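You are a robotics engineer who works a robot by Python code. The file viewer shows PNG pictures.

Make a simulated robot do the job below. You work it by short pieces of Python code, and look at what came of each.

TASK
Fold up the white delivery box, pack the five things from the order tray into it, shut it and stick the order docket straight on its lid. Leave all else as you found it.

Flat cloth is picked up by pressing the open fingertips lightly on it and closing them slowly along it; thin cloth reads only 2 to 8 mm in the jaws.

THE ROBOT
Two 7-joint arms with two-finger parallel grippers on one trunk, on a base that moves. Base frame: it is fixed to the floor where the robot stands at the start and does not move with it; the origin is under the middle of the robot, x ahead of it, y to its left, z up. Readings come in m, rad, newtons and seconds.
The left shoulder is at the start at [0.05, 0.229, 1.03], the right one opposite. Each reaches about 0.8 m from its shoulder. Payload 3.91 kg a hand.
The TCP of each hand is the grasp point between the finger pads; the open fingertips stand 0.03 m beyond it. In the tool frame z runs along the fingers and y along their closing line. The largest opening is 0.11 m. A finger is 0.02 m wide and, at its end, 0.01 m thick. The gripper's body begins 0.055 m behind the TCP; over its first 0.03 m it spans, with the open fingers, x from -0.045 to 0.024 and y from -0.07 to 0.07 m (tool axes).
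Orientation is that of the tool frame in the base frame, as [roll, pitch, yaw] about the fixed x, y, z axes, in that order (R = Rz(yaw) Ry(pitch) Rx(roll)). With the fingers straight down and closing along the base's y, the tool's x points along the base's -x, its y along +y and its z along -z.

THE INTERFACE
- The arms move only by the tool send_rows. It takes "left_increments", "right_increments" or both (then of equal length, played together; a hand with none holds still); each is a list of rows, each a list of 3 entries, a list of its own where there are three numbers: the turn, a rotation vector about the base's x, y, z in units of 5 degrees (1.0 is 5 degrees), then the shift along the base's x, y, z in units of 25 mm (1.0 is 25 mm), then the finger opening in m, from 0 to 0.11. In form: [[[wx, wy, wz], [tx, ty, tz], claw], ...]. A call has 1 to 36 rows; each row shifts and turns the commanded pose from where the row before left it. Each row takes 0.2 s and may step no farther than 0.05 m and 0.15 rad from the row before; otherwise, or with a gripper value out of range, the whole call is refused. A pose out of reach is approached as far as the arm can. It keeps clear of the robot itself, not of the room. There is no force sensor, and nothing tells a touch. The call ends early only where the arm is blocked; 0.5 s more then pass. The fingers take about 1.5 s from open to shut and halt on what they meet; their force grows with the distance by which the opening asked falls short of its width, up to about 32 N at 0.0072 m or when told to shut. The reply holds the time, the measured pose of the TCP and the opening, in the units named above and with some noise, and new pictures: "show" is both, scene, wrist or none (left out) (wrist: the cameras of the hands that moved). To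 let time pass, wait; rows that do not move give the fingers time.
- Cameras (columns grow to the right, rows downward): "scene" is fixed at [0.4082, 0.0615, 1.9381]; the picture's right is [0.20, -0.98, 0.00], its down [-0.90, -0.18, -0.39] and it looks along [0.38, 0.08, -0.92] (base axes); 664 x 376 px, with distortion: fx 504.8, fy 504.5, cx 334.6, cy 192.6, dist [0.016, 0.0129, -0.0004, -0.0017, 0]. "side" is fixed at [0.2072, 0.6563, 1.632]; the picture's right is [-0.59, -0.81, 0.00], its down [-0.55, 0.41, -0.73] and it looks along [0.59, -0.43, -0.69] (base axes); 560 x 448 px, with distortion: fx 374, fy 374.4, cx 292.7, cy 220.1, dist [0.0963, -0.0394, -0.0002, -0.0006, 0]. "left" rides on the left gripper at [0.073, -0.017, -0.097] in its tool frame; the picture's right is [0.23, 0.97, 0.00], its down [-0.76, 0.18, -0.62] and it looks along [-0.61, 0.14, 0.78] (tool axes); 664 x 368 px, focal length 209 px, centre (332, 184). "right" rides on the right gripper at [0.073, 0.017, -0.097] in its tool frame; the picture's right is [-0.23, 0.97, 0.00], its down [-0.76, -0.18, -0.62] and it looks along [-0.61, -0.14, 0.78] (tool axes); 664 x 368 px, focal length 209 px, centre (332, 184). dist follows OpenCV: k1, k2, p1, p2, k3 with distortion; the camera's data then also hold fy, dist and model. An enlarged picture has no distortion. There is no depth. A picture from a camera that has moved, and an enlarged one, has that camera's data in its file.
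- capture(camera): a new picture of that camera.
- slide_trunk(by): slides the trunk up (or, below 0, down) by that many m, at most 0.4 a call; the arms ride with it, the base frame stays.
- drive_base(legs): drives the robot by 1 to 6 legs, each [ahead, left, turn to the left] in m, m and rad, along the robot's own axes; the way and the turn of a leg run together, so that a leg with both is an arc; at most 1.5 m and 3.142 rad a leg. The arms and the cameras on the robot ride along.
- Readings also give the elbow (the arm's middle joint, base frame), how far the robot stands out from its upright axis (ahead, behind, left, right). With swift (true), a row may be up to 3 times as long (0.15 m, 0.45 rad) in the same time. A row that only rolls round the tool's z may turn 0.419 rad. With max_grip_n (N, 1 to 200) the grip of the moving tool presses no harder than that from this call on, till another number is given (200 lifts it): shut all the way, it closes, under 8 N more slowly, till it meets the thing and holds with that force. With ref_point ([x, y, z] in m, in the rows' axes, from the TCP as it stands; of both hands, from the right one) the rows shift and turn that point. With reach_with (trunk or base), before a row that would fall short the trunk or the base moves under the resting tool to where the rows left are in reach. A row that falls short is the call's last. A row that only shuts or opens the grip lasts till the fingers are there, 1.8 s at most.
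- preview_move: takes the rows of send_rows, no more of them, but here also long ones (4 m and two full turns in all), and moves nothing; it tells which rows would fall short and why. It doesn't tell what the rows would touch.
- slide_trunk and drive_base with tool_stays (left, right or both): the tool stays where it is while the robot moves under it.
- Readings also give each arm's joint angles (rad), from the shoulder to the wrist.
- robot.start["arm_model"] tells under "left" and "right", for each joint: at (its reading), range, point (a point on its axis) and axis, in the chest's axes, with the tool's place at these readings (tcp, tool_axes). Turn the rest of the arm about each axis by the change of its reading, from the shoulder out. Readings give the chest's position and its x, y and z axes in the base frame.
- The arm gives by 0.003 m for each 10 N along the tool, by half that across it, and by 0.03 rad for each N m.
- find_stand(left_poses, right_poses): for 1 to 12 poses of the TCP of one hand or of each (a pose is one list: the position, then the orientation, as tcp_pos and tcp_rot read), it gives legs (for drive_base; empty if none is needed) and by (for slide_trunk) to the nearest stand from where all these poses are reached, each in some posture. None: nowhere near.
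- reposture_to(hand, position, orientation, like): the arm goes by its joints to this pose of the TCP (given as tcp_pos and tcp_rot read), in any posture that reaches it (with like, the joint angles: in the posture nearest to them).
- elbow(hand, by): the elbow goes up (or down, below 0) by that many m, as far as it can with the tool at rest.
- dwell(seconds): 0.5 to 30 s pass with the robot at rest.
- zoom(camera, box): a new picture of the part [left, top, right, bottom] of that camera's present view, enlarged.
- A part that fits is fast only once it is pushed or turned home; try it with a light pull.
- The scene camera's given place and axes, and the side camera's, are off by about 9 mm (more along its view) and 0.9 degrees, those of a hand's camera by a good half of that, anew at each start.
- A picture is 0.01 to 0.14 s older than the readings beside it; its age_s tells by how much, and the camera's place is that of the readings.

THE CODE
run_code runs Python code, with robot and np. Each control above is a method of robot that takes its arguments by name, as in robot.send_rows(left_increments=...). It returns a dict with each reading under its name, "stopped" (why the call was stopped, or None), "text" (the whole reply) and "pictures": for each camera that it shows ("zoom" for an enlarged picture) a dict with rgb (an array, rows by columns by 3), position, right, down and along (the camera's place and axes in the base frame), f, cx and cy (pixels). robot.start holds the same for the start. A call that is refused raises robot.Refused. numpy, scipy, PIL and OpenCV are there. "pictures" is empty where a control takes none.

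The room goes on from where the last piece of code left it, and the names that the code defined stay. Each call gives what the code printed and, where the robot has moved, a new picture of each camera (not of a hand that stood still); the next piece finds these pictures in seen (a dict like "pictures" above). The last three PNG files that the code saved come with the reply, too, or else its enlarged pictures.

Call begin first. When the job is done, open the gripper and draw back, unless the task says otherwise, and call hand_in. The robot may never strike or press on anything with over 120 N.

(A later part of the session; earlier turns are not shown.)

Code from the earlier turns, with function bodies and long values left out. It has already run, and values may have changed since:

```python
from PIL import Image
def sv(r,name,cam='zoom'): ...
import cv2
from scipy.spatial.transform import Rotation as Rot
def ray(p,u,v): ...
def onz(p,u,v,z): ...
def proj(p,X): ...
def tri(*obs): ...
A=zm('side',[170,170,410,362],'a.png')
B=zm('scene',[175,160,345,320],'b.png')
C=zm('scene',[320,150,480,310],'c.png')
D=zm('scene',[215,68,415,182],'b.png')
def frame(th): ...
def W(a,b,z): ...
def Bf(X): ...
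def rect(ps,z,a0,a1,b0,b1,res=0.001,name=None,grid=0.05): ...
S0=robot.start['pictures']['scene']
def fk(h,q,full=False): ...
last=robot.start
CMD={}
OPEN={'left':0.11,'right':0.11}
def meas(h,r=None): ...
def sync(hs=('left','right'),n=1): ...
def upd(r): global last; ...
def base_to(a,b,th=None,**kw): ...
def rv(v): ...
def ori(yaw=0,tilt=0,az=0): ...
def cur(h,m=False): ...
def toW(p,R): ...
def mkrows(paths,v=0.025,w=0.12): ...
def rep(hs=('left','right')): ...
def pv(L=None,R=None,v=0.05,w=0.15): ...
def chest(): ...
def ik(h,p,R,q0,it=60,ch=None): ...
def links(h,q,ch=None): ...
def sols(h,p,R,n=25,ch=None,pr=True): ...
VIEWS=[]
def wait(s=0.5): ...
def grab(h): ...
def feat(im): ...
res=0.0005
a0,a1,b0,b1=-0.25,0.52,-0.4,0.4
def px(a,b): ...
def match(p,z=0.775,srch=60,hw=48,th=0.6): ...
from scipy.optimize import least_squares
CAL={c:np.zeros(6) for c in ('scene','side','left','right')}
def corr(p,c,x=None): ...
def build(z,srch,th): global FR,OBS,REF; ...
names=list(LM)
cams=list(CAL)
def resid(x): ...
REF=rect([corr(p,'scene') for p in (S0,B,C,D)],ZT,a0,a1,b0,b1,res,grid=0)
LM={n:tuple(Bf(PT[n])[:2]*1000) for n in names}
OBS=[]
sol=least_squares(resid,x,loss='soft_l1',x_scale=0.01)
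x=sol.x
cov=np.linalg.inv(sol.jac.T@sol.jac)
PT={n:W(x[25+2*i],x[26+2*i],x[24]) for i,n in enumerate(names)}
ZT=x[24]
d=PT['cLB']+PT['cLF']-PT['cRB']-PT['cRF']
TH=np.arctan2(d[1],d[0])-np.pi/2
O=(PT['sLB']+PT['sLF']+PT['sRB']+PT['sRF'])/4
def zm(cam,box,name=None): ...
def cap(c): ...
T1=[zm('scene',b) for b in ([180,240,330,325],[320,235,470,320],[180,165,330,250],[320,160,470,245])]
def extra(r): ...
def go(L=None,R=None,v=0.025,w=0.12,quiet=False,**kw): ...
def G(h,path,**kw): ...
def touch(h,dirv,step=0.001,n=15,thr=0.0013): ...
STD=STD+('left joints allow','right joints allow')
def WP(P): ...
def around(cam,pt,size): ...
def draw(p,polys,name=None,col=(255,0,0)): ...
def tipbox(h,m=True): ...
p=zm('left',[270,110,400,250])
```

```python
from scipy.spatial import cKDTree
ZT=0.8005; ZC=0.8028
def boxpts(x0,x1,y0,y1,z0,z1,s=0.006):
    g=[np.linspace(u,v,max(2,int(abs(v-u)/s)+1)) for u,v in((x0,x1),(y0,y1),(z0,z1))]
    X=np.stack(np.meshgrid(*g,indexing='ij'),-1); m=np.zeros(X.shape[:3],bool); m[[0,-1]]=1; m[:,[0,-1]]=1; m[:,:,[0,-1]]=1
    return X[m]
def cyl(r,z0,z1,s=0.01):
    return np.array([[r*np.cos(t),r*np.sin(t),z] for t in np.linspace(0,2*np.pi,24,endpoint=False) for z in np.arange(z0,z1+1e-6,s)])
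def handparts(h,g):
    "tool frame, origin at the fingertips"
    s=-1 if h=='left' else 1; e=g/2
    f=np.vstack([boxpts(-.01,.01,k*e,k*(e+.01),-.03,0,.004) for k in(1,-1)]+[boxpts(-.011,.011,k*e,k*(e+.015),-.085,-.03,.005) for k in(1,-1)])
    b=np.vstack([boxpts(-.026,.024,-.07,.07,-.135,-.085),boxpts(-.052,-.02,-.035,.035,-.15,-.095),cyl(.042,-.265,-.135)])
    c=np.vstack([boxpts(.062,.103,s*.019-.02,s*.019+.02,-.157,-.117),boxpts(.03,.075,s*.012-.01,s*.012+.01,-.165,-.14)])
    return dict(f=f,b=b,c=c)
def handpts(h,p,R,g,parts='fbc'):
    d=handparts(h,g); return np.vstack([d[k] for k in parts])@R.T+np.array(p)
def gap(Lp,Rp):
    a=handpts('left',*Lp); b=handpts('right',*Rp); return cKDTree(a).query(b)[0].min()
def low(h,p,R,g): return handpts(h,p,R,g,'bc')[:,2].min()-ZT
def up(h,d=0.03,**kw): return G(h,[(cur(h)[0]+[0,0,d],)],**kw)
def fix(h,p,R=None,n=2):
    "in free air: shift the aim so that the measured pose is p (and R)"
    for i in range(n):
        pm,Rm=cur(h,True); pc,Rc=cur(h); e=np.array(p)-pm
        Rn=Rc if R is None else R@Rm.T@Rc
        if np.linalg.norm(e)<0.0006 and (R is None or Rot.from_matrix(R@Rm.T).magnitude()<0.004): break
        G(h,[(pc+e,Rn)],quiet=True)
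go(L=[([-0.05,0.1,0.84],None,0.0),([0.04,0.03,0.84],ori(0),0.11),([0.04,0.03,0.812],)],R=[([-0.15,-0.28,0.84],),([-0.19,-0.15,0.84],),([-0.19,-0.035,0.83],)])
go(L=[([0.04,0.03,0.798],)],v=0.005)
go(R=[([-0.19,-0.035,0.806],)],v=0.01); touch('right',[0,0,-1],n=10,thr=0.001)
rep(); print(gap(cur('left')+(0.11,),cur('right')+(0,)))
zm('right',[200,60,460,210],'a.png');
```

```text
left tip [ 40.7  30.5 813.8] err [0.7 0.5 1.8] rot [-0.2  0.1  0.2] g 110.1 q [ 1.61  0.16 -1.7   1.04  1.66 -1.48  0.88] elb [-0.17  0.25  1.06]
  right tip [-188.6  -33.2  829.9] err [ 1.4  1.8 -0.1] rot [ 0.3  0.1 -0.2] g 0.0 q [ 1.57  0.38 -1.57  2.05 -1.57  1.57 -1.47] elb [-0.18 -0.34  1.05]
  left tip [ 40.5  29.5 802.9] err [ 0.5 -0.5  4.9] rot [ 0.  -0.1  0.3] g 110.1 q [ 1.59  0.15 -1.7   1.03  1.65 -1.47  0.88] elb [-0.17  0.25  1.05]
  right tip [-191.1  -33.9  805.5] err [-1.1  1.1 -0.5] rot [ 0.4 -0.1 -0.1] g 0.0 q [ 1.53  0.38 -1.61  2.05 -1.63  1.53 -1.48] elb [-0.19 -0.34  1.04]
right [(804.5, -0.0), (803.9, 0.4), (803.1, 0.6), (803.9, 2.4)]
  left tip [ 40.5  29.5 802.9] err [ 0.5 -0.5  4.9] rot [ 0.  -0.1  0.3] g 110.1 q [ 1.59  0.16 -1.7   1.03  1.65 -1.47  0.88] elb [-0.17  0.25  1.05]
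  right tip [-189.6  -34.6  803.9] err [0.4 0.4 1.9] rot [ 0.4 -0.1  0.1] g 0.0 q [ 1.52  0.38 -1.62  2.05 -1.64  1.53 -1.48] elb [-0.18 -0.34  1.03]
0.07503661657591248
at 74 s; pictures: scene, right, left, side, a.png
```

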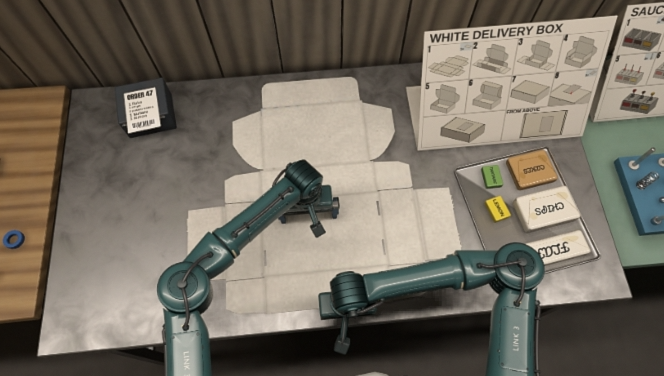

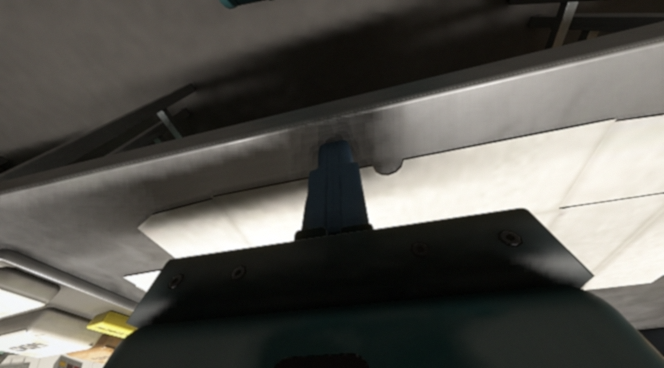

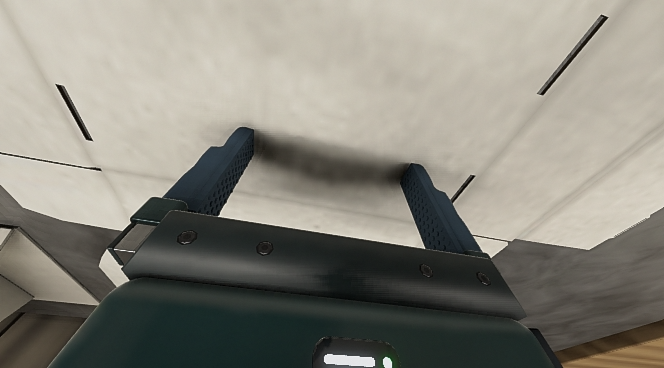

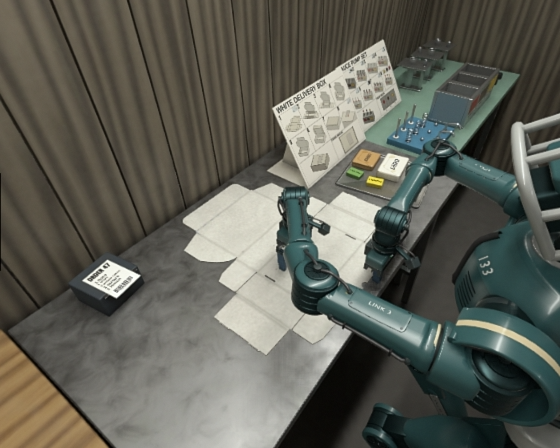

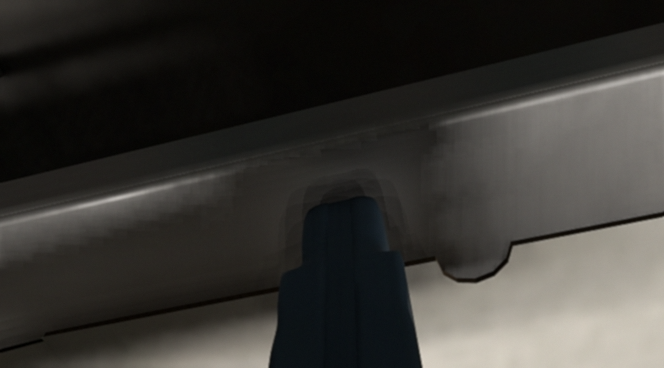

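```python
go(R=[([-0.19,-0.035,0.7995],)],v=0.005)
for a in (-0.186,-0.184,-0.182,-0.1805):
    go(R=[([a,-0.035,0.7995],)],v=0.005)
def arc(c,r,ts,f):
    return [f(t) for t in ts]
path=[([-0.091-0.083*np.cos(t)-0.0065,-0.035,0.7995+0.083*np.sin(t)],) for t in np.radians([2,4,6,8,10,12,14])]
go(R=path)
zm('side',around('side',[-0.15,-0.035,0.82],130),'a.png');
```

```text
right tip [-190.3  -33.5  800.9] err [-0.3  1.5  1.4] rot [ 0.4 -0.1 -0.2] g 0.0 q [ 1.52  0.38 -1.62  2.05 -1.64  1.52 -1.48] elb [-0.18 -0.33  1.03]
  right tip [-186.5  -33.6  799.9] err [-0.5  1.4  0.4] rot [ 0.4 -0.1 -0.1] g 0.0 q [ 1.52  0.38 -1.62  2.03 -1.64  1.52 -1.49] elb [-0.19 -0.34  1.03]
  right tip [-186.7  -33.4  800. ] err [-2.7  1.6  0.5] rot [ 0.4 -0.1 -0.1] g 0.0 q [ 1.52  0.38 -1.62  2.03 -1.64  1.52 -1.5 ] elb [-0.18 -0.33  1.03]
  right tip [-183.7  -33.8  801. ] err [-1.7  1.2  1.5] rot [ 0.3  0.1 -0. ] g 0.0 q [ 1.52  0.38 -1.62  2.02 -1.64  1.52 -1.5 ] elb [-0.18 -0.33  1.03]
  right tip [-183.5  -33.8  800.9] err [-3.   1.2  1.4] rot [ 0.3  0.2 -0. ] g 0.0 q [ 1.52  0.38 -1.62  2.02 -1.64  1.52 -1.51] elb [-0.18 -0.33  1.03]
  right tip [-179.1  -34.   820.5] err [-1.1  1.   0.9] rot [ 0.5 -0.1 -0.1] g 0.0 q [ 1.55  0.38 -1.58  2.01 -1.6   1.55 -1.52] elb [-0.18 -0.34  1.04]
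at 78 s; pictures: scene, right, side, a.png
```

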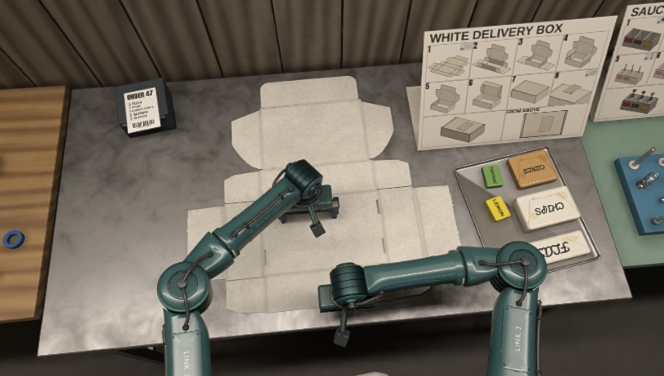

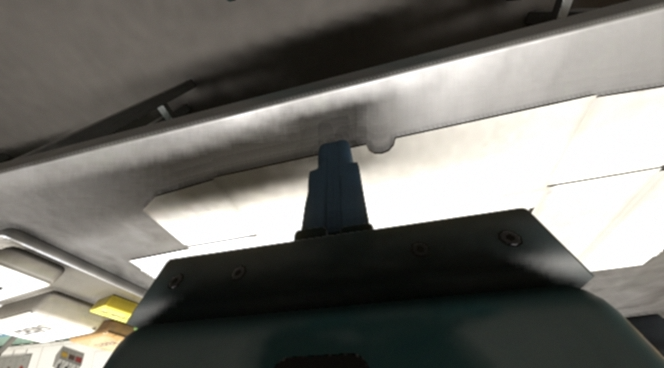

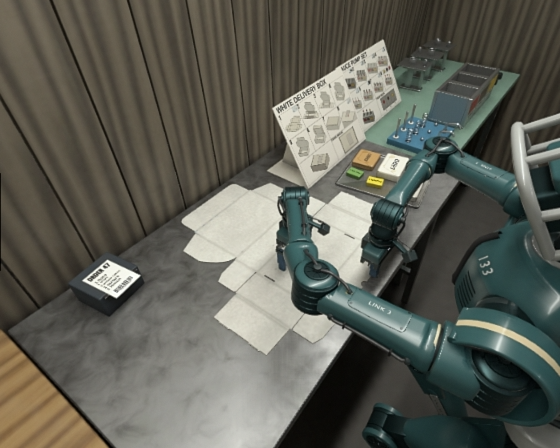

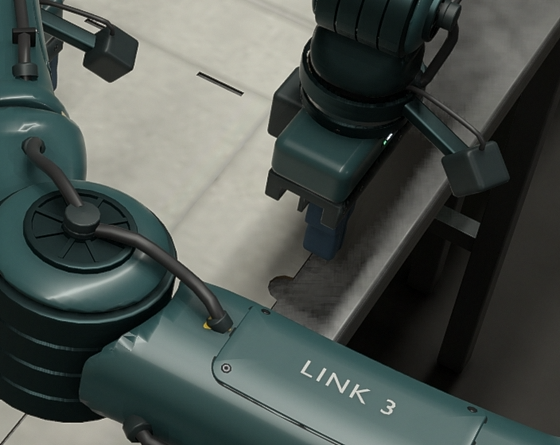

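```python
BX=dict(a=0.,b=0.,yaw=0.,F=0.,B=0.,lid=0.,tuck=0.,wL=0.,wR=0.,eFL=0.,eFR=0.,eBL=0.,eBR=0.,sL=0.,sR=0.,iL=0.,iR=0.,pitch=0.,roll=0.,z=0.)
def hinge(p,ax,deg):
    T=np.eye(4); R=rv(np.array(ax,float)*np.radians(deg)); T[:3,:3]=R; p=np.array(p,float)/1000; T[:3,3]=p-R@p; return T
def Ts(s):
    T0=np.eye(4); T0[:3,:3]=frame(np.radians(s['yaw']))@rv([0,np.radians(s['pitch']),0])@rv([np.radians(s['roll']),0,0]); T0[:3,3]=[s['a'],s['b'],ZT+0.0012+s['z']]
    T={'base':T0}
    T['F']=T0@hinge([-91,0,0],[0,1,0],s['F']); T['B']=T0@hinge([91,0,0],[0,-1,0],s['B'])
    T['lid']=T['B']@hinge([173,0,0],[0,-1,0],s['lid']); T['tuck']=T['lid']@hinge([352,0,0],[0,-1,0],s['tuck'])
    for n,k in(('L',1),('R',-1)):
        T['eF'+n]=T['F']@hinge([0,k*139,0],[k,0,0],s['eF'+n]); T['eB'+n]=T['B']@hinge([0,k*139,0],[k,0,0],s['eB'+n])
        T['w'+n]=T['lid']@hinge([0,k*131,0],[k,0,0],s['w'+n]); T['s'+n]=T0@hinge([0,k*143,0],[k,0,0],s['s'+n])
        T['r'+n]=T['s'+n]@hinge([0,k*225.5,0],[k,0,0],s['i'+n]/2); T['i'+n]=T['r'+n]@hinge([0,k*232,0],[k,0,0],s['i'+n]/2)
    return T
PAN={'base':[(-91,-143),(-91,143),(91,143),(91,-143)],'F':[(-91,-139),(-91,139),(-174,139),(-174,11),(-163,0),(-174,-11),(-174,-139)],'B':[(91,-139),(91,139),(173,139),(173,-139)],'lid':[(173,-131),(173,131),(352,131),(352,-131)],'tuck':[(352,-127),(352,127),(410,127),(423,122),(429,110),(429,-110),(423,-122),(410,-127)]}
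for n,k in(('L',1),('R',-1)):
    e=[(94,139),(94,226),(156,226),(167,201),(171.5,139)]
    PAN['eB'+n]=[(a,k*b) for a,b in e]; PAN['eF'+n]=[(-a,k*b) for a,b in e]
    PAN['w'+n]=[(a,k*b) for a,b in[(176,131),(178,143),(185,156),(195,168),(210,180),(229,193),(252,205),(320,205),(346,131)]]
    PAN['s'+n]=[(a,k*b) for a,b in[(-92.5,143),(92.5,143),(92.5,225.5),(-92.5,225.5)]]
    PAN['i'+n]=[(a,k*b) for a,b in[(-88.5,232),(88.5,232),(85.5,313),(-85.5,313)]]
def pp(n,a,b,z=0,s=None):
    return (Ts(s or BX)[n]@np.array([a/1000,b/1000,z/1000,1]))[:3]
def polys(s=None,only=None):
    T=Ts(s or BX); return [np.array([(T[n]@[a/1000,b/1000,0,1])[:3] for a,b in P]) for n,P in PAN.items() if only is None or n in only]
def show(cam,pt,size,name,s=None,only=None):
    p=zm(cam,around(cam,pt,size)); draw(p,polys(s,only),name); return p
BX.update(F=13,yaw=0.7)
show('scene',[-0.03,0,0.82],300,'a.png'); p=cap('right'); draw(p,polys(),'b.png');
```

```text
at 78 s; pictures: a.png, b.png
```

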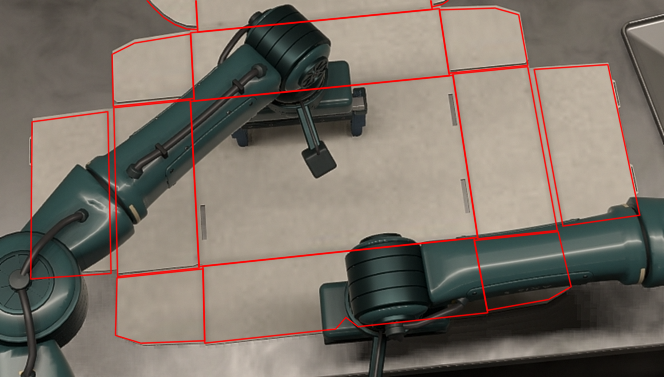

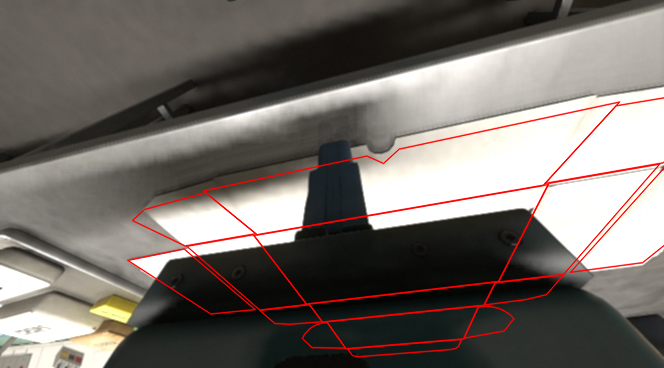

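```python
def sheet(ims,name,cols=2):
    h=max(i.shape[0] for i in ims); w=max(i.shape[1] for i in ims); rows=(len(ims)+cols-1)//cols
    out=np.zeros((rows*h,cols*w,3),np.uint8)
    for k,i in enumerate(ims): out[k//cols*h:k//cols*h+i.shape[0],k%cols*w:k%cols*w+i.shape[1]]=i
    Image.fromarray(out).save(name)
go(R=[([-0.19,-0.035,0.82],),([-0.19,-0.035,0.801],)],v=0.01)
ims=[]
for a,z in [(-0.183,0.8000),(-0.1805,0.8000),(-0.179,0.802),(-0.178,0.805),(-0.177,0.809),(-0.175,0.814)]:
    go(R=[([a,-0.035,z],)],v=0.002)
    ims.append(zm('side',around('side',[-0.17,-0.025,0.81],50))['rgb'])
sheet(ims,'a.png',3)
```

```text
right tip [-190.5  -34.9  801.4] err [-0.5  0.1  0.4] rot [ 0.3 -0.1 -0.2] g 0.0 q [ 1.52  0.38 -1.62  2.05 -1.65  1.53 -1.48] elb [-0.18 -0.33  1.03]
  right tip [-183.8  -33.6  799.9] err [-0.8  1.4 -0.1] rot [ 0.3 -0.1 -0.2] g 0.0 q [ 1.52  0.38 -1.62  2.02 -1.65  1.53 -1.5 ] elb [-0.18 -0.33  1.03]
  right tip [-182.1  -33.8  800.8] err [-1.6  1.2  0.8] rot [ 0.4  0.1 -0.1] g 0.0 q [ 1.52  0.38 -1.62  2.01 -1.64  1.53 -1.51] elb [-0.18 -0.33  1.03]
  right tip [-181.5  -34.1  802.3] err [-2.5  0.9  0.3] rot [ 0.4  0.1 -0.2] g 0.0 q [ 1.52  0.38 -1.61  2.01 -1.64  1.53 -1.51] elb [-0.18 -0.33  1.03]
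  right tip [-179.9  -33.8  804.6] err [-1.9  1.2 -0.4] rot [0.4 0.  0.1] g 0.0 q [ 1.52  0.38 -1.61  2.01 -1.63  1.53 -1.52] elb [-0.18 -0.34  1.03]
  right tip [-177.3  -33.5  808.5] err [-0.3  1.5 -0.5] rot [ 0.4 -0.1  0.1] g 0.0 q [ 1.53  0.38 -1.6   2.   -1.62  1.54 -1.52] elb [-0.18 -0.34  1.03]
  right tip [-176.2  -34.1  815.7] err [-1.2  0.9  1.7] rot [ 0.4 -0.1  0.1] g 0.0 q [ 1.54  0.38 -1.59  2.   -1.61  1.55 -1.52] elb [-0.18 -0.34  1.04]
at 85 s; pictures: scene, right, side, a.png
```

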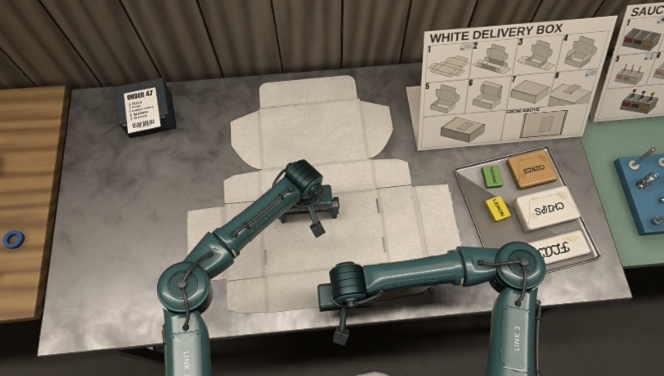

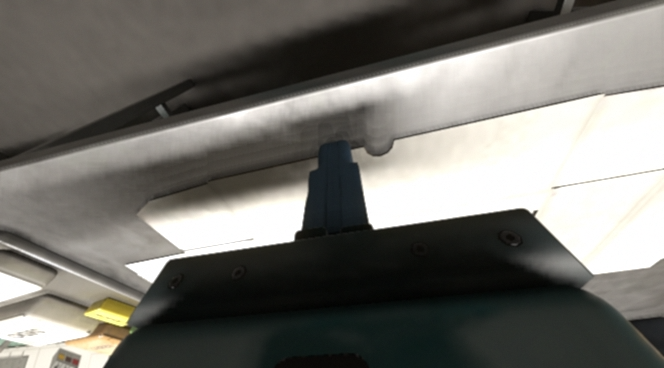

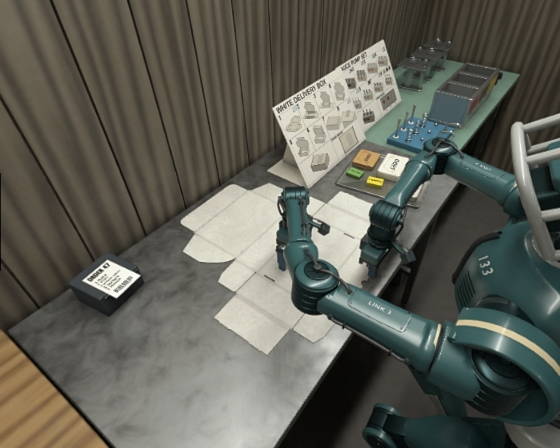

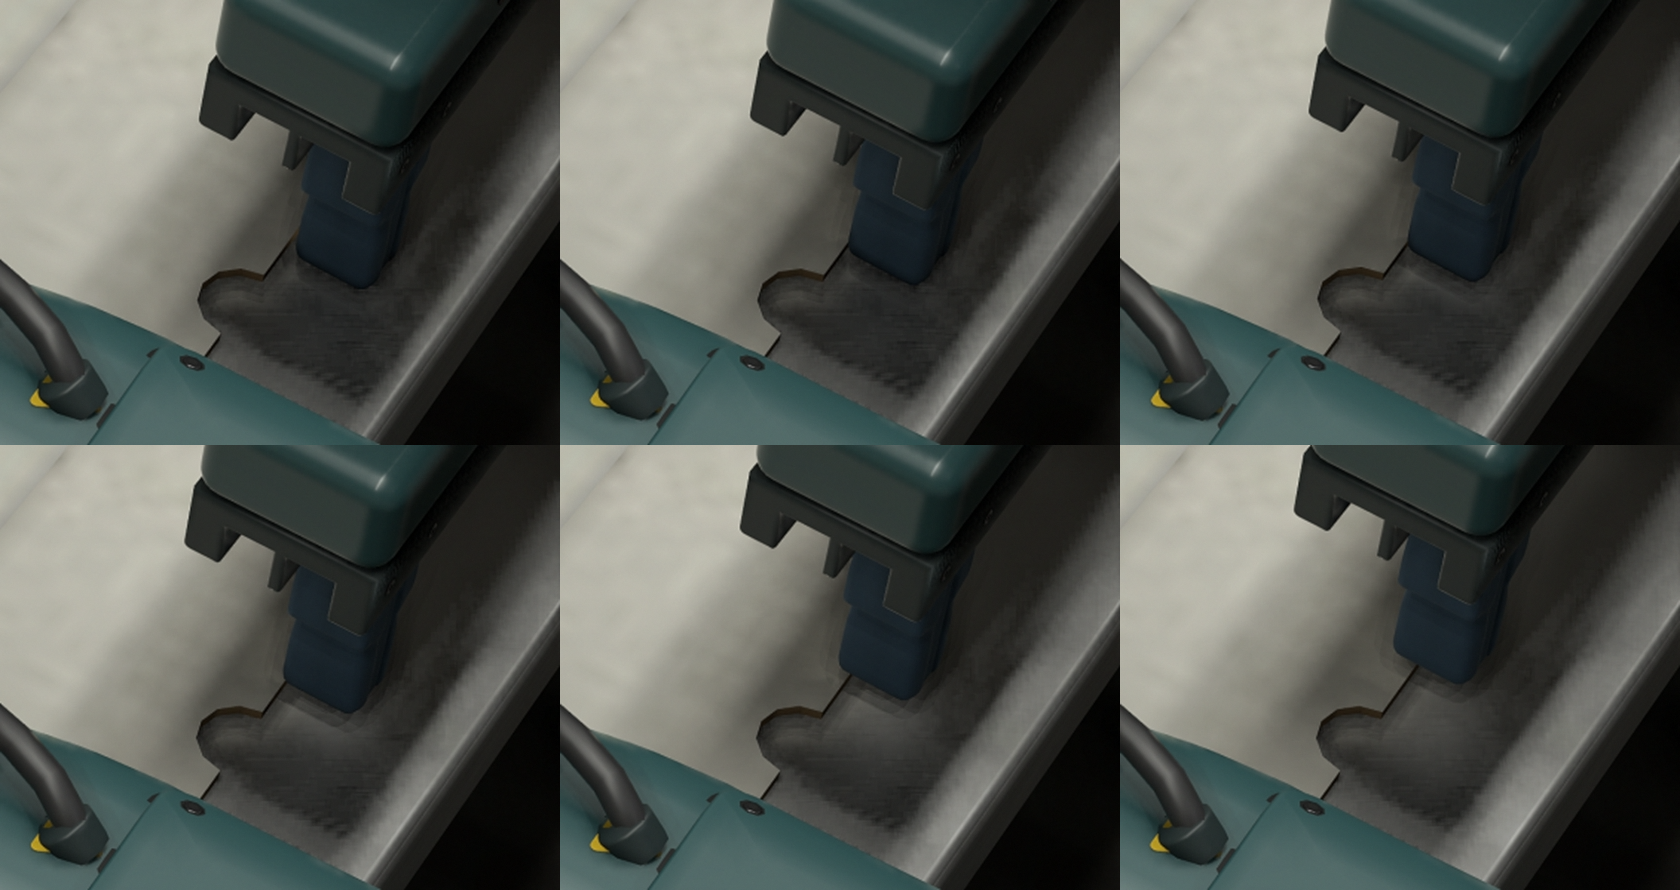

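```python
go(R=[([-0.18,-0.04,0.86],),([-0.17,-0.30,0.90],)])
go(L=[([0.04,0.03,0.800],),([0.01,0.03,0.800],)],v=0.008)
BX.update(F=0,a=-0.03,yaw=1.4)
show('scene',[0.05,0,0.82],420,'a.png');
```

```text
right tip [-171.7 -299.9  899.9] err [-1.7  0.1 -0.1] rot [ 0.5 -0.1  0.1] g 0.0 q [ 1.59  1.25 -1.38  2.18 -1.44  1.73 -2.2 ] elb [-0.36 -0.52  1.07]
  left tip [  9.7  29.  803.8] err [-0.3 -1.   3.8] rot [-0.1 -0.3  0.1] g 110.1 q [ 1.56  0.23 -1.68  1.23  1.59 -1.46  1.  ] elb [-0.17  0.27  1.05]
at 89 s; pictures: scene, right, left, side, a.png
```

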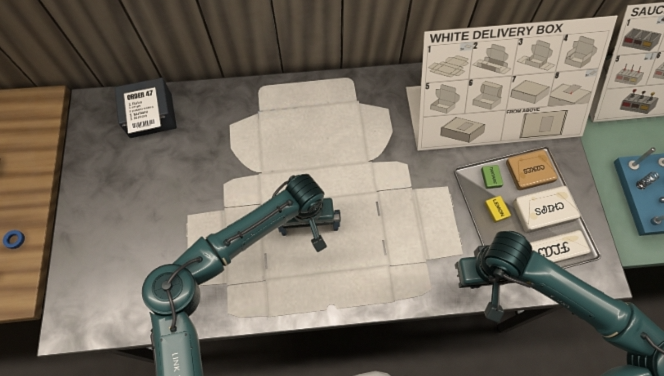

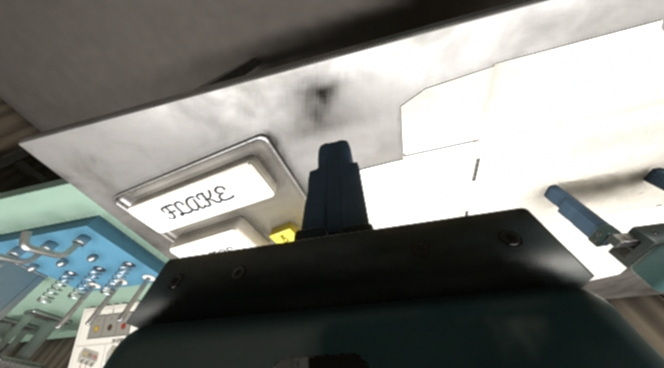

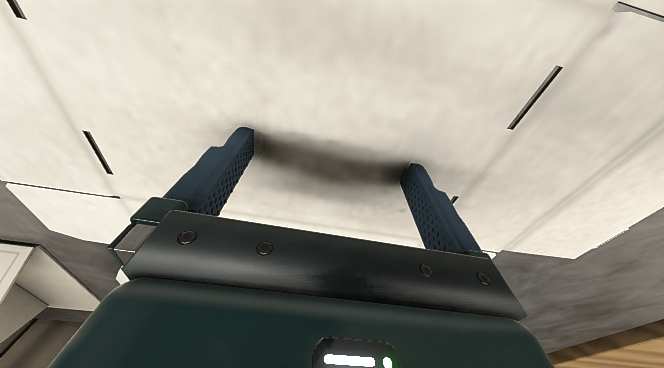

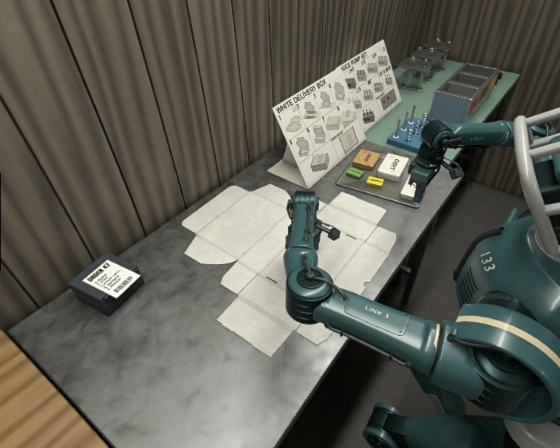

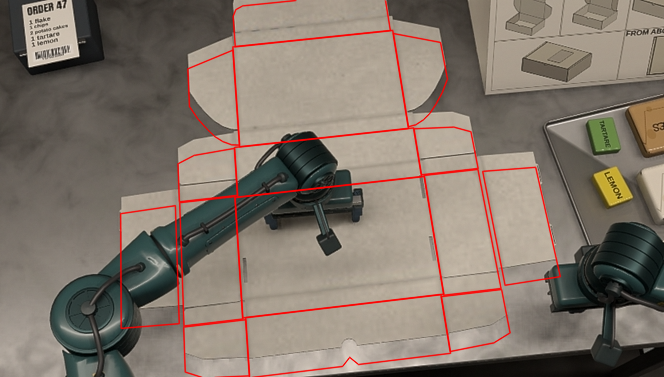

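```python
go(L=[([0.01,0.03,0.86],),([0.05,0.275,0.87],ori(0,8,0),0.0),([0.11,0.275,0.84],),([0.11,0.275,0.81],)],R=[None,([0.03,-0.275,0.9],ori(0,8,0),0.0),([0.11,-0.275,0.85],),([0.11,-0.275,0.81],)])
go(L=[([0.11,0.275,0.8008],)],R=[([0.11,-0.275,0.8015],)],v=0.004)
BX.update(a=-0.008,yaw=1.4)
show('scene',[0.05,0,0.82],420,'a.png');
```

```text
left tip [109.3 275.1 810.6] err [-0.7  0.1  0.6] rot [0.1 0.  0.1] g 0.0 q [ 1.56  0.58 -1.64  0.97  1.55 -1.37  0.4 ] elb [-0.2   0.37  1.05]
  right tip [ 107.5 -272.1  809.1] err [-2.5  2.9 -0.9] rot [ 0.1 -0.1  0.1] g 0.0 q [ 1.46  0.54 -1.44  0.99 -1.75  1.45 -2.7 ] elb [-0.2  -0.38  1.03]
  left tip [109.7 275.2 801.5] err [-0.3  0.2  0.7] rot [0.1 0.2 0.1] g 0.0 q [ 1.54  0.58 -1.64  0.96  1.55 -1.35  0.4 ] elb [-0.2   0.37  1.04]
  right tip [ 108.  -273.9  801.2] err [-2.   1.1 -0.3] rot [ 0.1 -0.1  0.1] g 0.0 q [ 1.45  0.53 -1.44  0.97 -1.75  1.44 -2.71] elb [-0.2  -0.38  1.03]
at 95 s; pictures: scene, right, left, side, a.png
```

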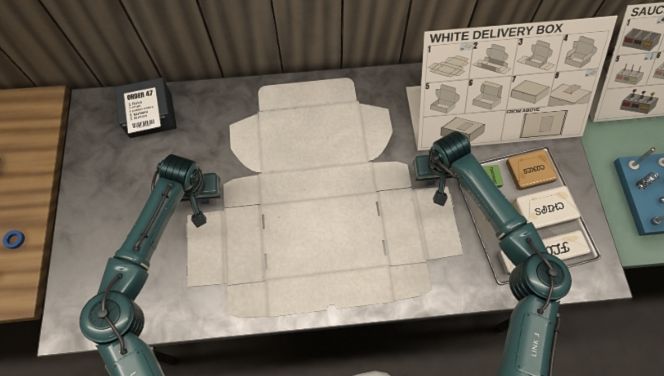

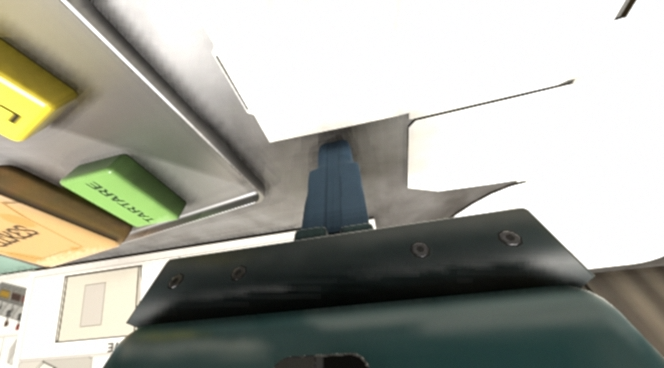

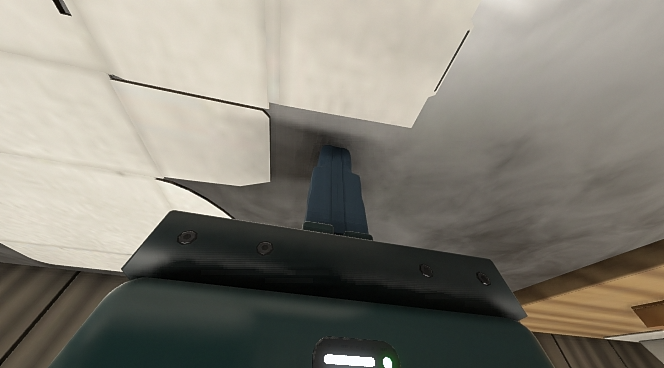

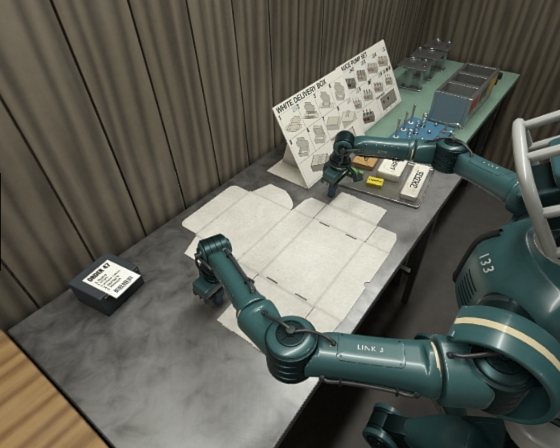

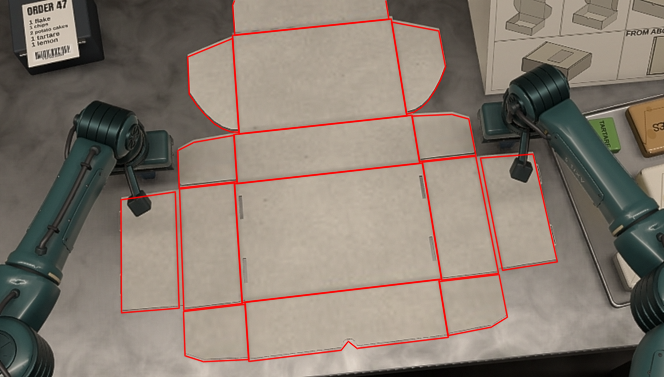

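```python
go(L=[([0.11,0.275,0.7995],),([0.02,0.275,0.7995],)],R=[([0.11,-0.275,0.8002],),([0.02,-0.275,0.8002],)],v=0.008)
go(L=[([-0.053,0.275,0.7995],)],R=[([-0.053,-0.275,0.8002],)],v=0.008)
BX.update(a=-0.15,yaw=0)
show('scene',[-0.05,0,0.82],420,'a.png');
```

```text
left tip [ 20.  274.5 801.1] err [ 0.  -0.5  1.6] rot [ 0.1 -0.1  0.1] g 0.0 q [ 1.54  0.87 -1.64  1.52  1.47 -1.37  0.68] elb [-0.26  0.44  1.05]
  right tip [  19.  -273.4  801.9] err [-1.   1.6  1.7] rot [ 0.  -0.1  0.1] g 0.0 q [ 1.41  0.82 -1.45  1.53 -1.77  1.46 -2.44] elb [-0.26 -0.45  1.02]
  left tip [-51.7 275.  801.4] err [1.3 0.  1.9] rot [ 0.1 -0.1  0.1] g 0.0 q [ 1.52  1.05 -1.63  1.86  1.42 -1.39  0.83] elb [-0.3   0.48  1.04]
  right tip [ -54.9 -273.3  801.1] err [-1.9  1.7  0.9] rot [ 0.  -0.4  0.1] g 0.0 q [ 1.38  1.   -1.44  1.87 -1.79  1.47 -2.28] elb [-0.3  -0.49  1.02]
at 100 s; pictures: scene, right, left, side, a.png
```

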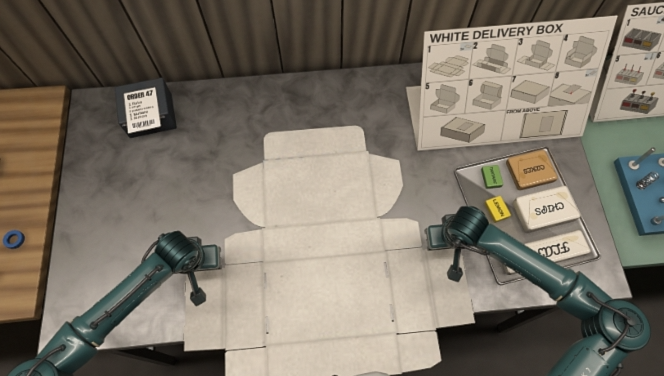

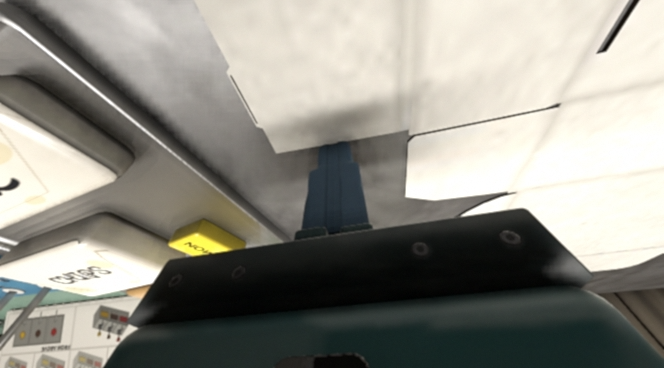

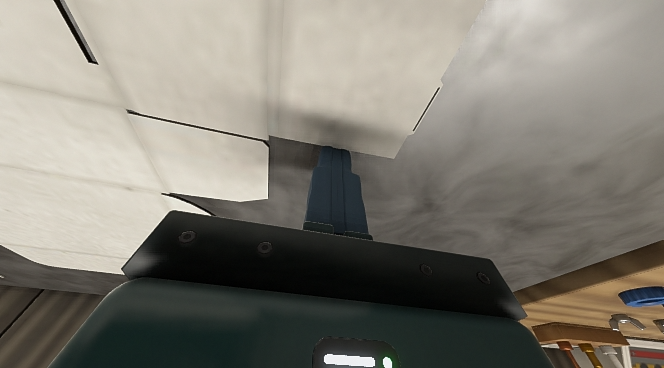

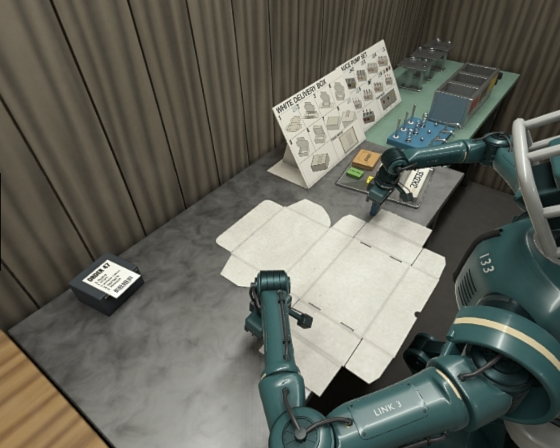

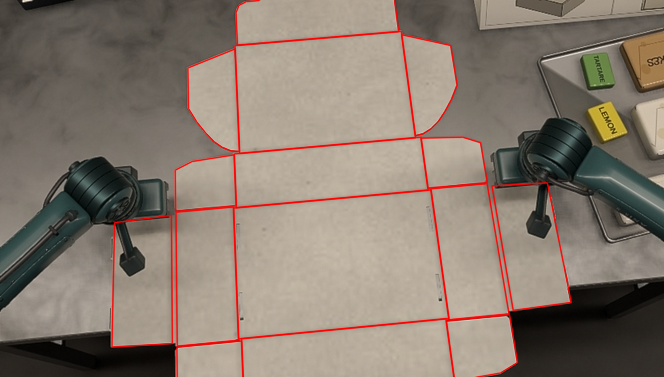

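```python
go(L=[([-0.045,0.275,0.805],),([-0.045,0.275,0.90],)],R=[([-0.045,-0.275,0.805],),([-0.045,-0.275,0.90],)])
base_to(-0.70,0.0); wait(); sync(); rep(); print('chest',Bf(last['chest position']))
go(L=[([-0.115,0.05,0.87],ori(0,5,0),0.11),([-0.115,0.05,0.812],)])
go(L=[([-0.115,0.05,0.798],)],v=0.005)
Rf=ori(0,55,0)
def fw(th,r=62,b=-70,R=Rf):
    s=dict(BX,F=th); C=pp('F',-91-r,b,-1.1,s); return (C+0.01*R[:,0],R)
print(fw(-30)[0],fw(0)[0],fw(120)[0])
pv(R=[([-0.37,-0.15,0.88],Rf),([-0.37,-0.07,0.765],),fw(-28),fw(30),fw(90),fw(130)])
print([round(gap(cur('left')+(0.11,),fw(t)+(0,)),3) for t in (60,90,110,130,140)])
```

```text
left tip [-45.3 274.8 899.9] err [-0.3 -0.2 -0.1] rot [0.1 0.  0.1] g 0.0 q [ 1.67  1.02 -1.5   1.81  1.56 -1.61  0.79] elb [-0.3   0.47  1.07]
  right tip [ -45.8 -273.5  901.3] err [-0.8  1.5  1.3] rot [ 0.1 -0.   0.1] g 0.0 q [ 1.54  0.96 -1.34  1.82 -1.64  1.69 -2.31] elb [-0.28 -0.48  1.05]
base [-0.701   0.0005  0.    ] -0.21014397535613333
  left tip [-219.9  282.7  899.2] err [0. 0. 0.] rot [0. 0. 0.] g 0.0 q [ 1.67  1.02 -1.5   1.81  1.56 -1.61  0.79] elb [-0.47  0.48  1.07]
  right tip [-219.4 -265.7  901.1] err [0. 0. 0.] rot [0. 0. 0.] g 0.0 q [ 1.55  0.96 -1.34  1.82 -1.64  1.69 -2.31] elb [-0.46 -0.48  1.05]
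chest [-0.7009 -0.001   1.0553]
  left tip [-112.5   49.5  813.6] err [ 2.5 -0.5  1.6] rot [-0.4  0.   0.1] g 109.8 q [ 1.54  0.19 -1.56  1.06  1.48 -1.5   0.87] elb [-0.34  0.27  1.03]
  left tip [-113.2   48.6  804.1] err [ 1.8 -1.4  6.1] rot [-0.1 -0.2  0. ] g 109.7 q [ 1.5   0.19 -1.57  1.05  1.45 -1.47  0.87] elb [-0.34  0.26  1.03]
[-0.2999 -0.07    0.7616] [-0.3087 -0.07    0.7924] [-0.2167 -0.07    0.8478]
16 right hand would fall short: row 4, 5, 6 (row 4: joint 4 at its end (1 is at the shoulder); short by 0.023 m and 0.087 rad; another posture of the arm reaches the last pose; with reach_with the robot looks for a place from which the rows are in reach)
[np.float64(0.098), np.float64(0.074), np.float64(0.053), np.float64(0.036), np.float64(0.029)]
at 109 s; pictures: scene, right, left, side
```

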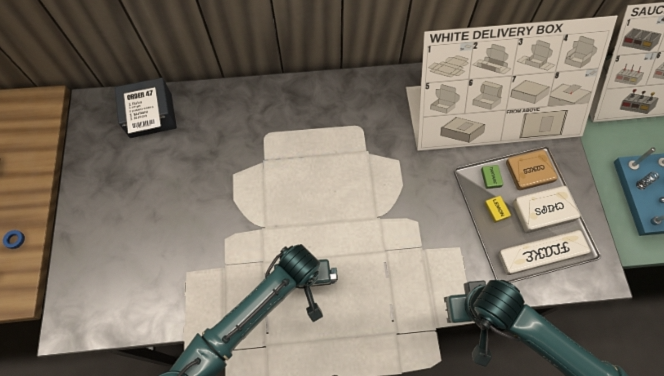

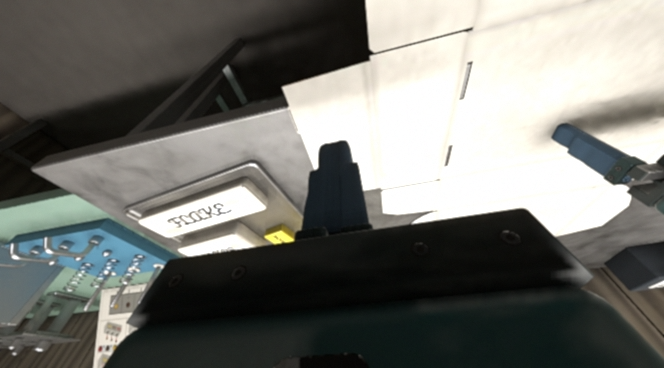

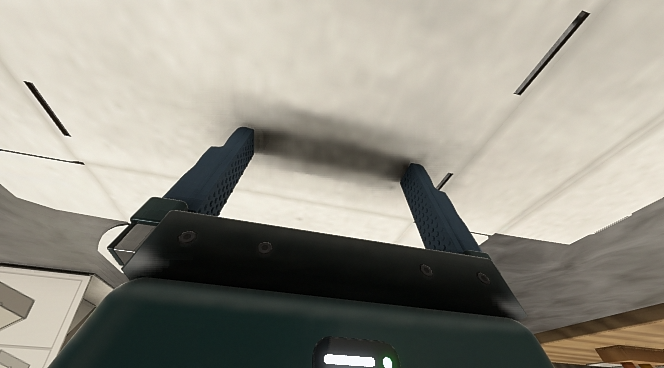

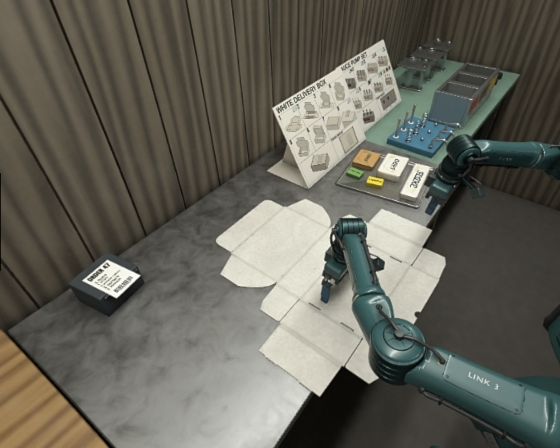

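```python
path=[([-0.35,-0.07,0.87],ori(0,10,0)),([-0.35,-0.07,0.77],ori(0,35,0)),([-0.33,-0.07,0.762],Rf),fw(-28)]
r=pv(R=path+[fw(30),fw(90),fw(130)])
if 'short' not in r['text']:
    go(R=path)
    go(R=[fw(t) for t in range(-20,61,10)],v=0.012)
    BX['F']=60
    i1=draw(zm('side',around('side',[-0.26,0,0.83],170)),polys(only=['F','eFL','eFR','base']))
    go(R=[fw(t) for t in range(50,-21,-10)],v=0.012)
    BX['F']=30
    i2=draw(zm('side',around('side',[-0.26,0,0.83],170)),polys(only=['F','eFL','eFR','base']))
    sheet([i1,i2],'a.png')
```

```text
17 every row is in reach
  right tip [-302.1  -70.1  762.1] err [-1.1 -0.1 -1.3] rot [ 0.2  0.2 -0.1] g 0.0 q [ 1.54  0.27 -2.25  2.3  -2.84  1.72 -0.84] elb [-0.35 -0.3   1.04]
  right tip [-281.   -70.7  845.4] err [-2.3 -0.7 -1.3] rot [-0.   0.7  0.1] g 0.0 q [ 1.74  0.36 -2.06  2.38 -2.61  1.66 -0.98] elb [-0.36 -0.33  1.09]
  right tip [-305.5  -70.6  771.5] err [-0.9 -0.6  0.2] rot [0.1 0.1 0. ] g 0.0 q [ 1.56  0.26 -2.24  2.32 -2.82  1.73 -0.84] elb [-0.35 -0.3   1.04]
at 119 s; pictures: scene, right, side, a.png
```

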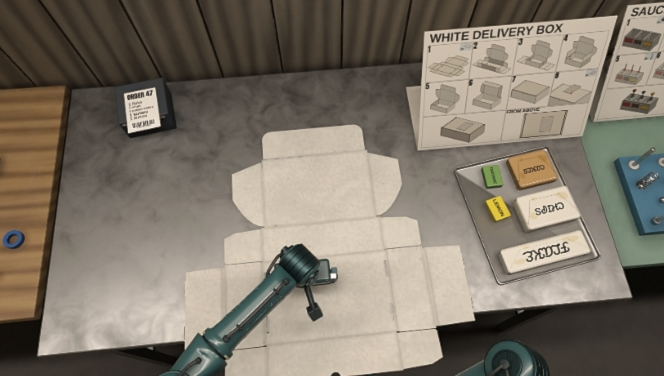

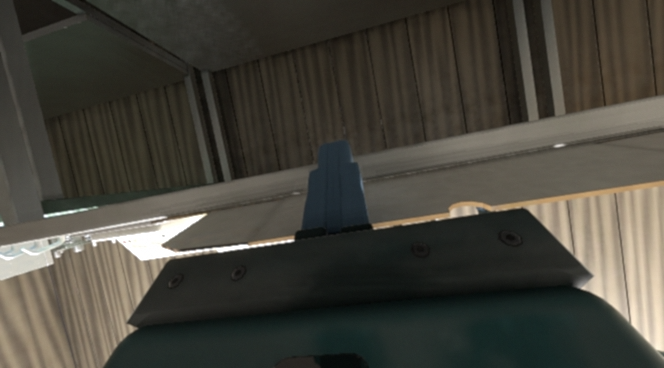

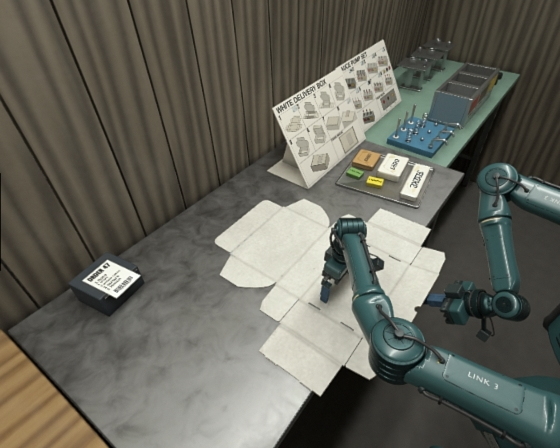

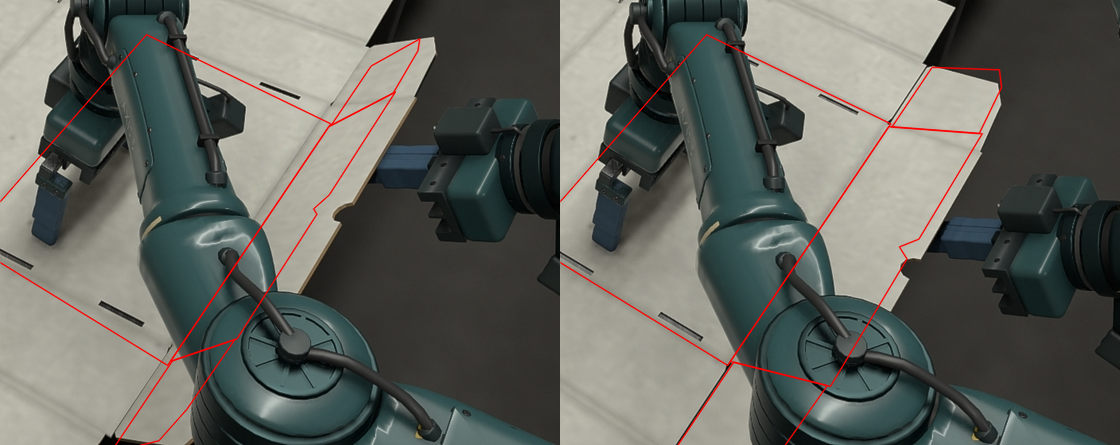

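```python
def fit(obs,keys,pr=True,commit=True):
    "obs: (picture,u,v,panel,a,b)"
    def f(x):
        s=dict(BX,**dict(zip(keys,x))); T=Ts(s); out=[]
        for p,u,v,n,a,b in obs:
            X=(T[n]@[a/1000,b/1000,0,1])[:3]; Xw=W(*X); d=np.linalg.norm(Xw-p['position'])
            out+=list((proj(p,Xw)[0]-[u,v])/p['f']*d*1000)
        return np.array(out)
    so=least_squares(f,[BX[k] for k in keys],x_scale=[0.001 if k in 'a b z'.split() else 1 for k in keys])
    if commit: BX.update({k:float(v) for k,v in zip(keys,so.x)})
    if pr: print({k:round(float(v),4) for k,v in zip(keys,so.x)},'res mm',np.round(so.fun,1))
P1=zm('scene',[340,230,490,376],'a.png'); P2=zm('side',[370,205,460,320],'b.png')
```

```text
at 119 s; pictures: a.png, b.png
```

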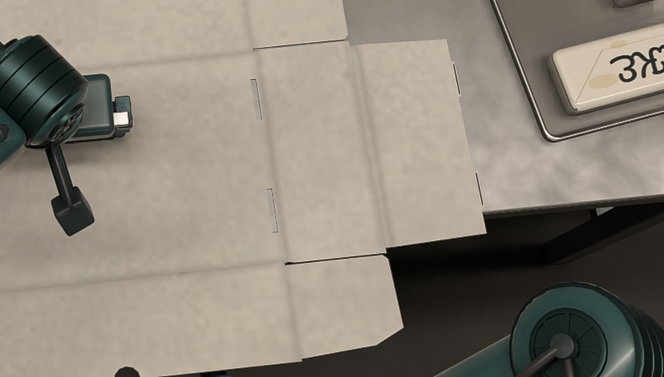

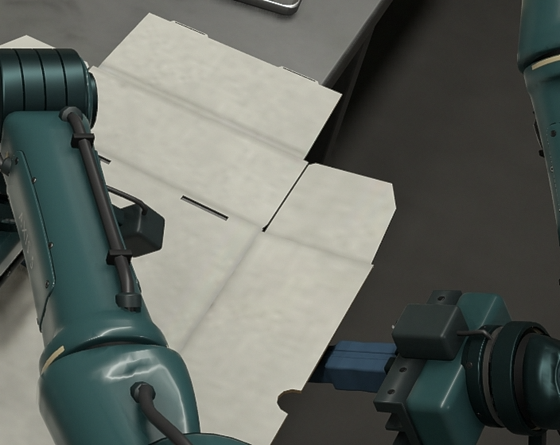

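```python
fit([(P1,447,39.5,'iR',85.5,-313),(P1,486,233,'iR',-85.5,-313),(P1,403.5,327,'eFR',-156,-226),(P1,302,361,'F',-174,-139),(P1,256,99,'base',48,-136),(P1,272.5,210.5,'base',-48,-136),
(P2,149.5,13,'iR',85.5,-313),(P2,342,94,'iR',-85.5,-313),(P2,393,183,'eFR',-156,-226),(P2,374,265,'F',-174,-139),(P2,205,208,'base',-48,-136)],['a','b','yaw','F'])
```

```text
{'a': -0.1483, 'b': 0.0002, 'yaw': 0.4889, 'F': 14.2341} res mm [-0.2 -0.3  1.   0.2  0.4  0.3 -0.5  0.2  0.4  0.9 -0.1 -0.3 -0.3 -0.   0.1  0.6 -0.5  0.2  0.1 -0.4 -0.9  0.3]
at 119 s; pictures: none, as the robot has not moved
```

```python
go(L=[([-0.115,0.05,0.812],),([-0.168,0.065,0.812],ori(0,0,0))],v=0.015)
go(L=[([-0.168,0.065,0.796],)],v=0.005)
print([round(gap(cur('left')+(0.11,),fw(t,r=68,b=-75)+(0,)),3) for t in (60,90,110,120,130,140)])
go(R=[fw(t,r=68,b=-75) for t in range(-20,101,10)],v=0.012); rep(['left'])
BX['F']=100
draw(zm('side',around('side',[-0.24,0,0.83],170)),polys(only=['F','eFL','eFR','base']),'a.png')
draw(zm('scene',[170,220,490,376]),polys(only=['F','eFL','eFR','base']),'b.png');
```

```text
left tip [-165.2   66.1  814.3] err [2.8 1.1 2.3] rot [ 0.1 -0.1 -0.1] g 109.9 q [ 1.5   0.32 -1.53  1.3   1.5  -1.57  0.98] elb [-0.35  0.31  1.04]
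  left tip [-164.7   64.8  802.6] err [ 3.3 -0.2  6.6] rot [-0.  -0.2 -0.1] g 109.9 q [ 1.48  0.31 -1.54  1.29  1.49 -1.55  0.98] elb [-0.35  0.3   1.03]
[np.float64(0.071), np.float64(0.043), np.float64(0.032), np.float64(0.031), np.float64(0.031), np.float64(0.031)]
  right tip [-234.6  -76.2  862.5] err [-0.9 -0.8  1.9] rot [0.1 0.2 0.2] g 0.0 q [ 1.81  0.44 -2.05  2.28 -2.57  1.51 -1.09] elb [-0.37 -0.34  1.12]
  left tip [-164.1   64.2  803.1] err [ 3.9 -0.8  7.1] rot [ 0.  -0.6  0.2] g 109.7 q [ 1.48  0.31 -1.54  1.29  1.48 -1.55  0.98] elb [-0.35  0.3   1.03]
at 124 s; pictures: scene, right, left, side, a.png, b.png
```

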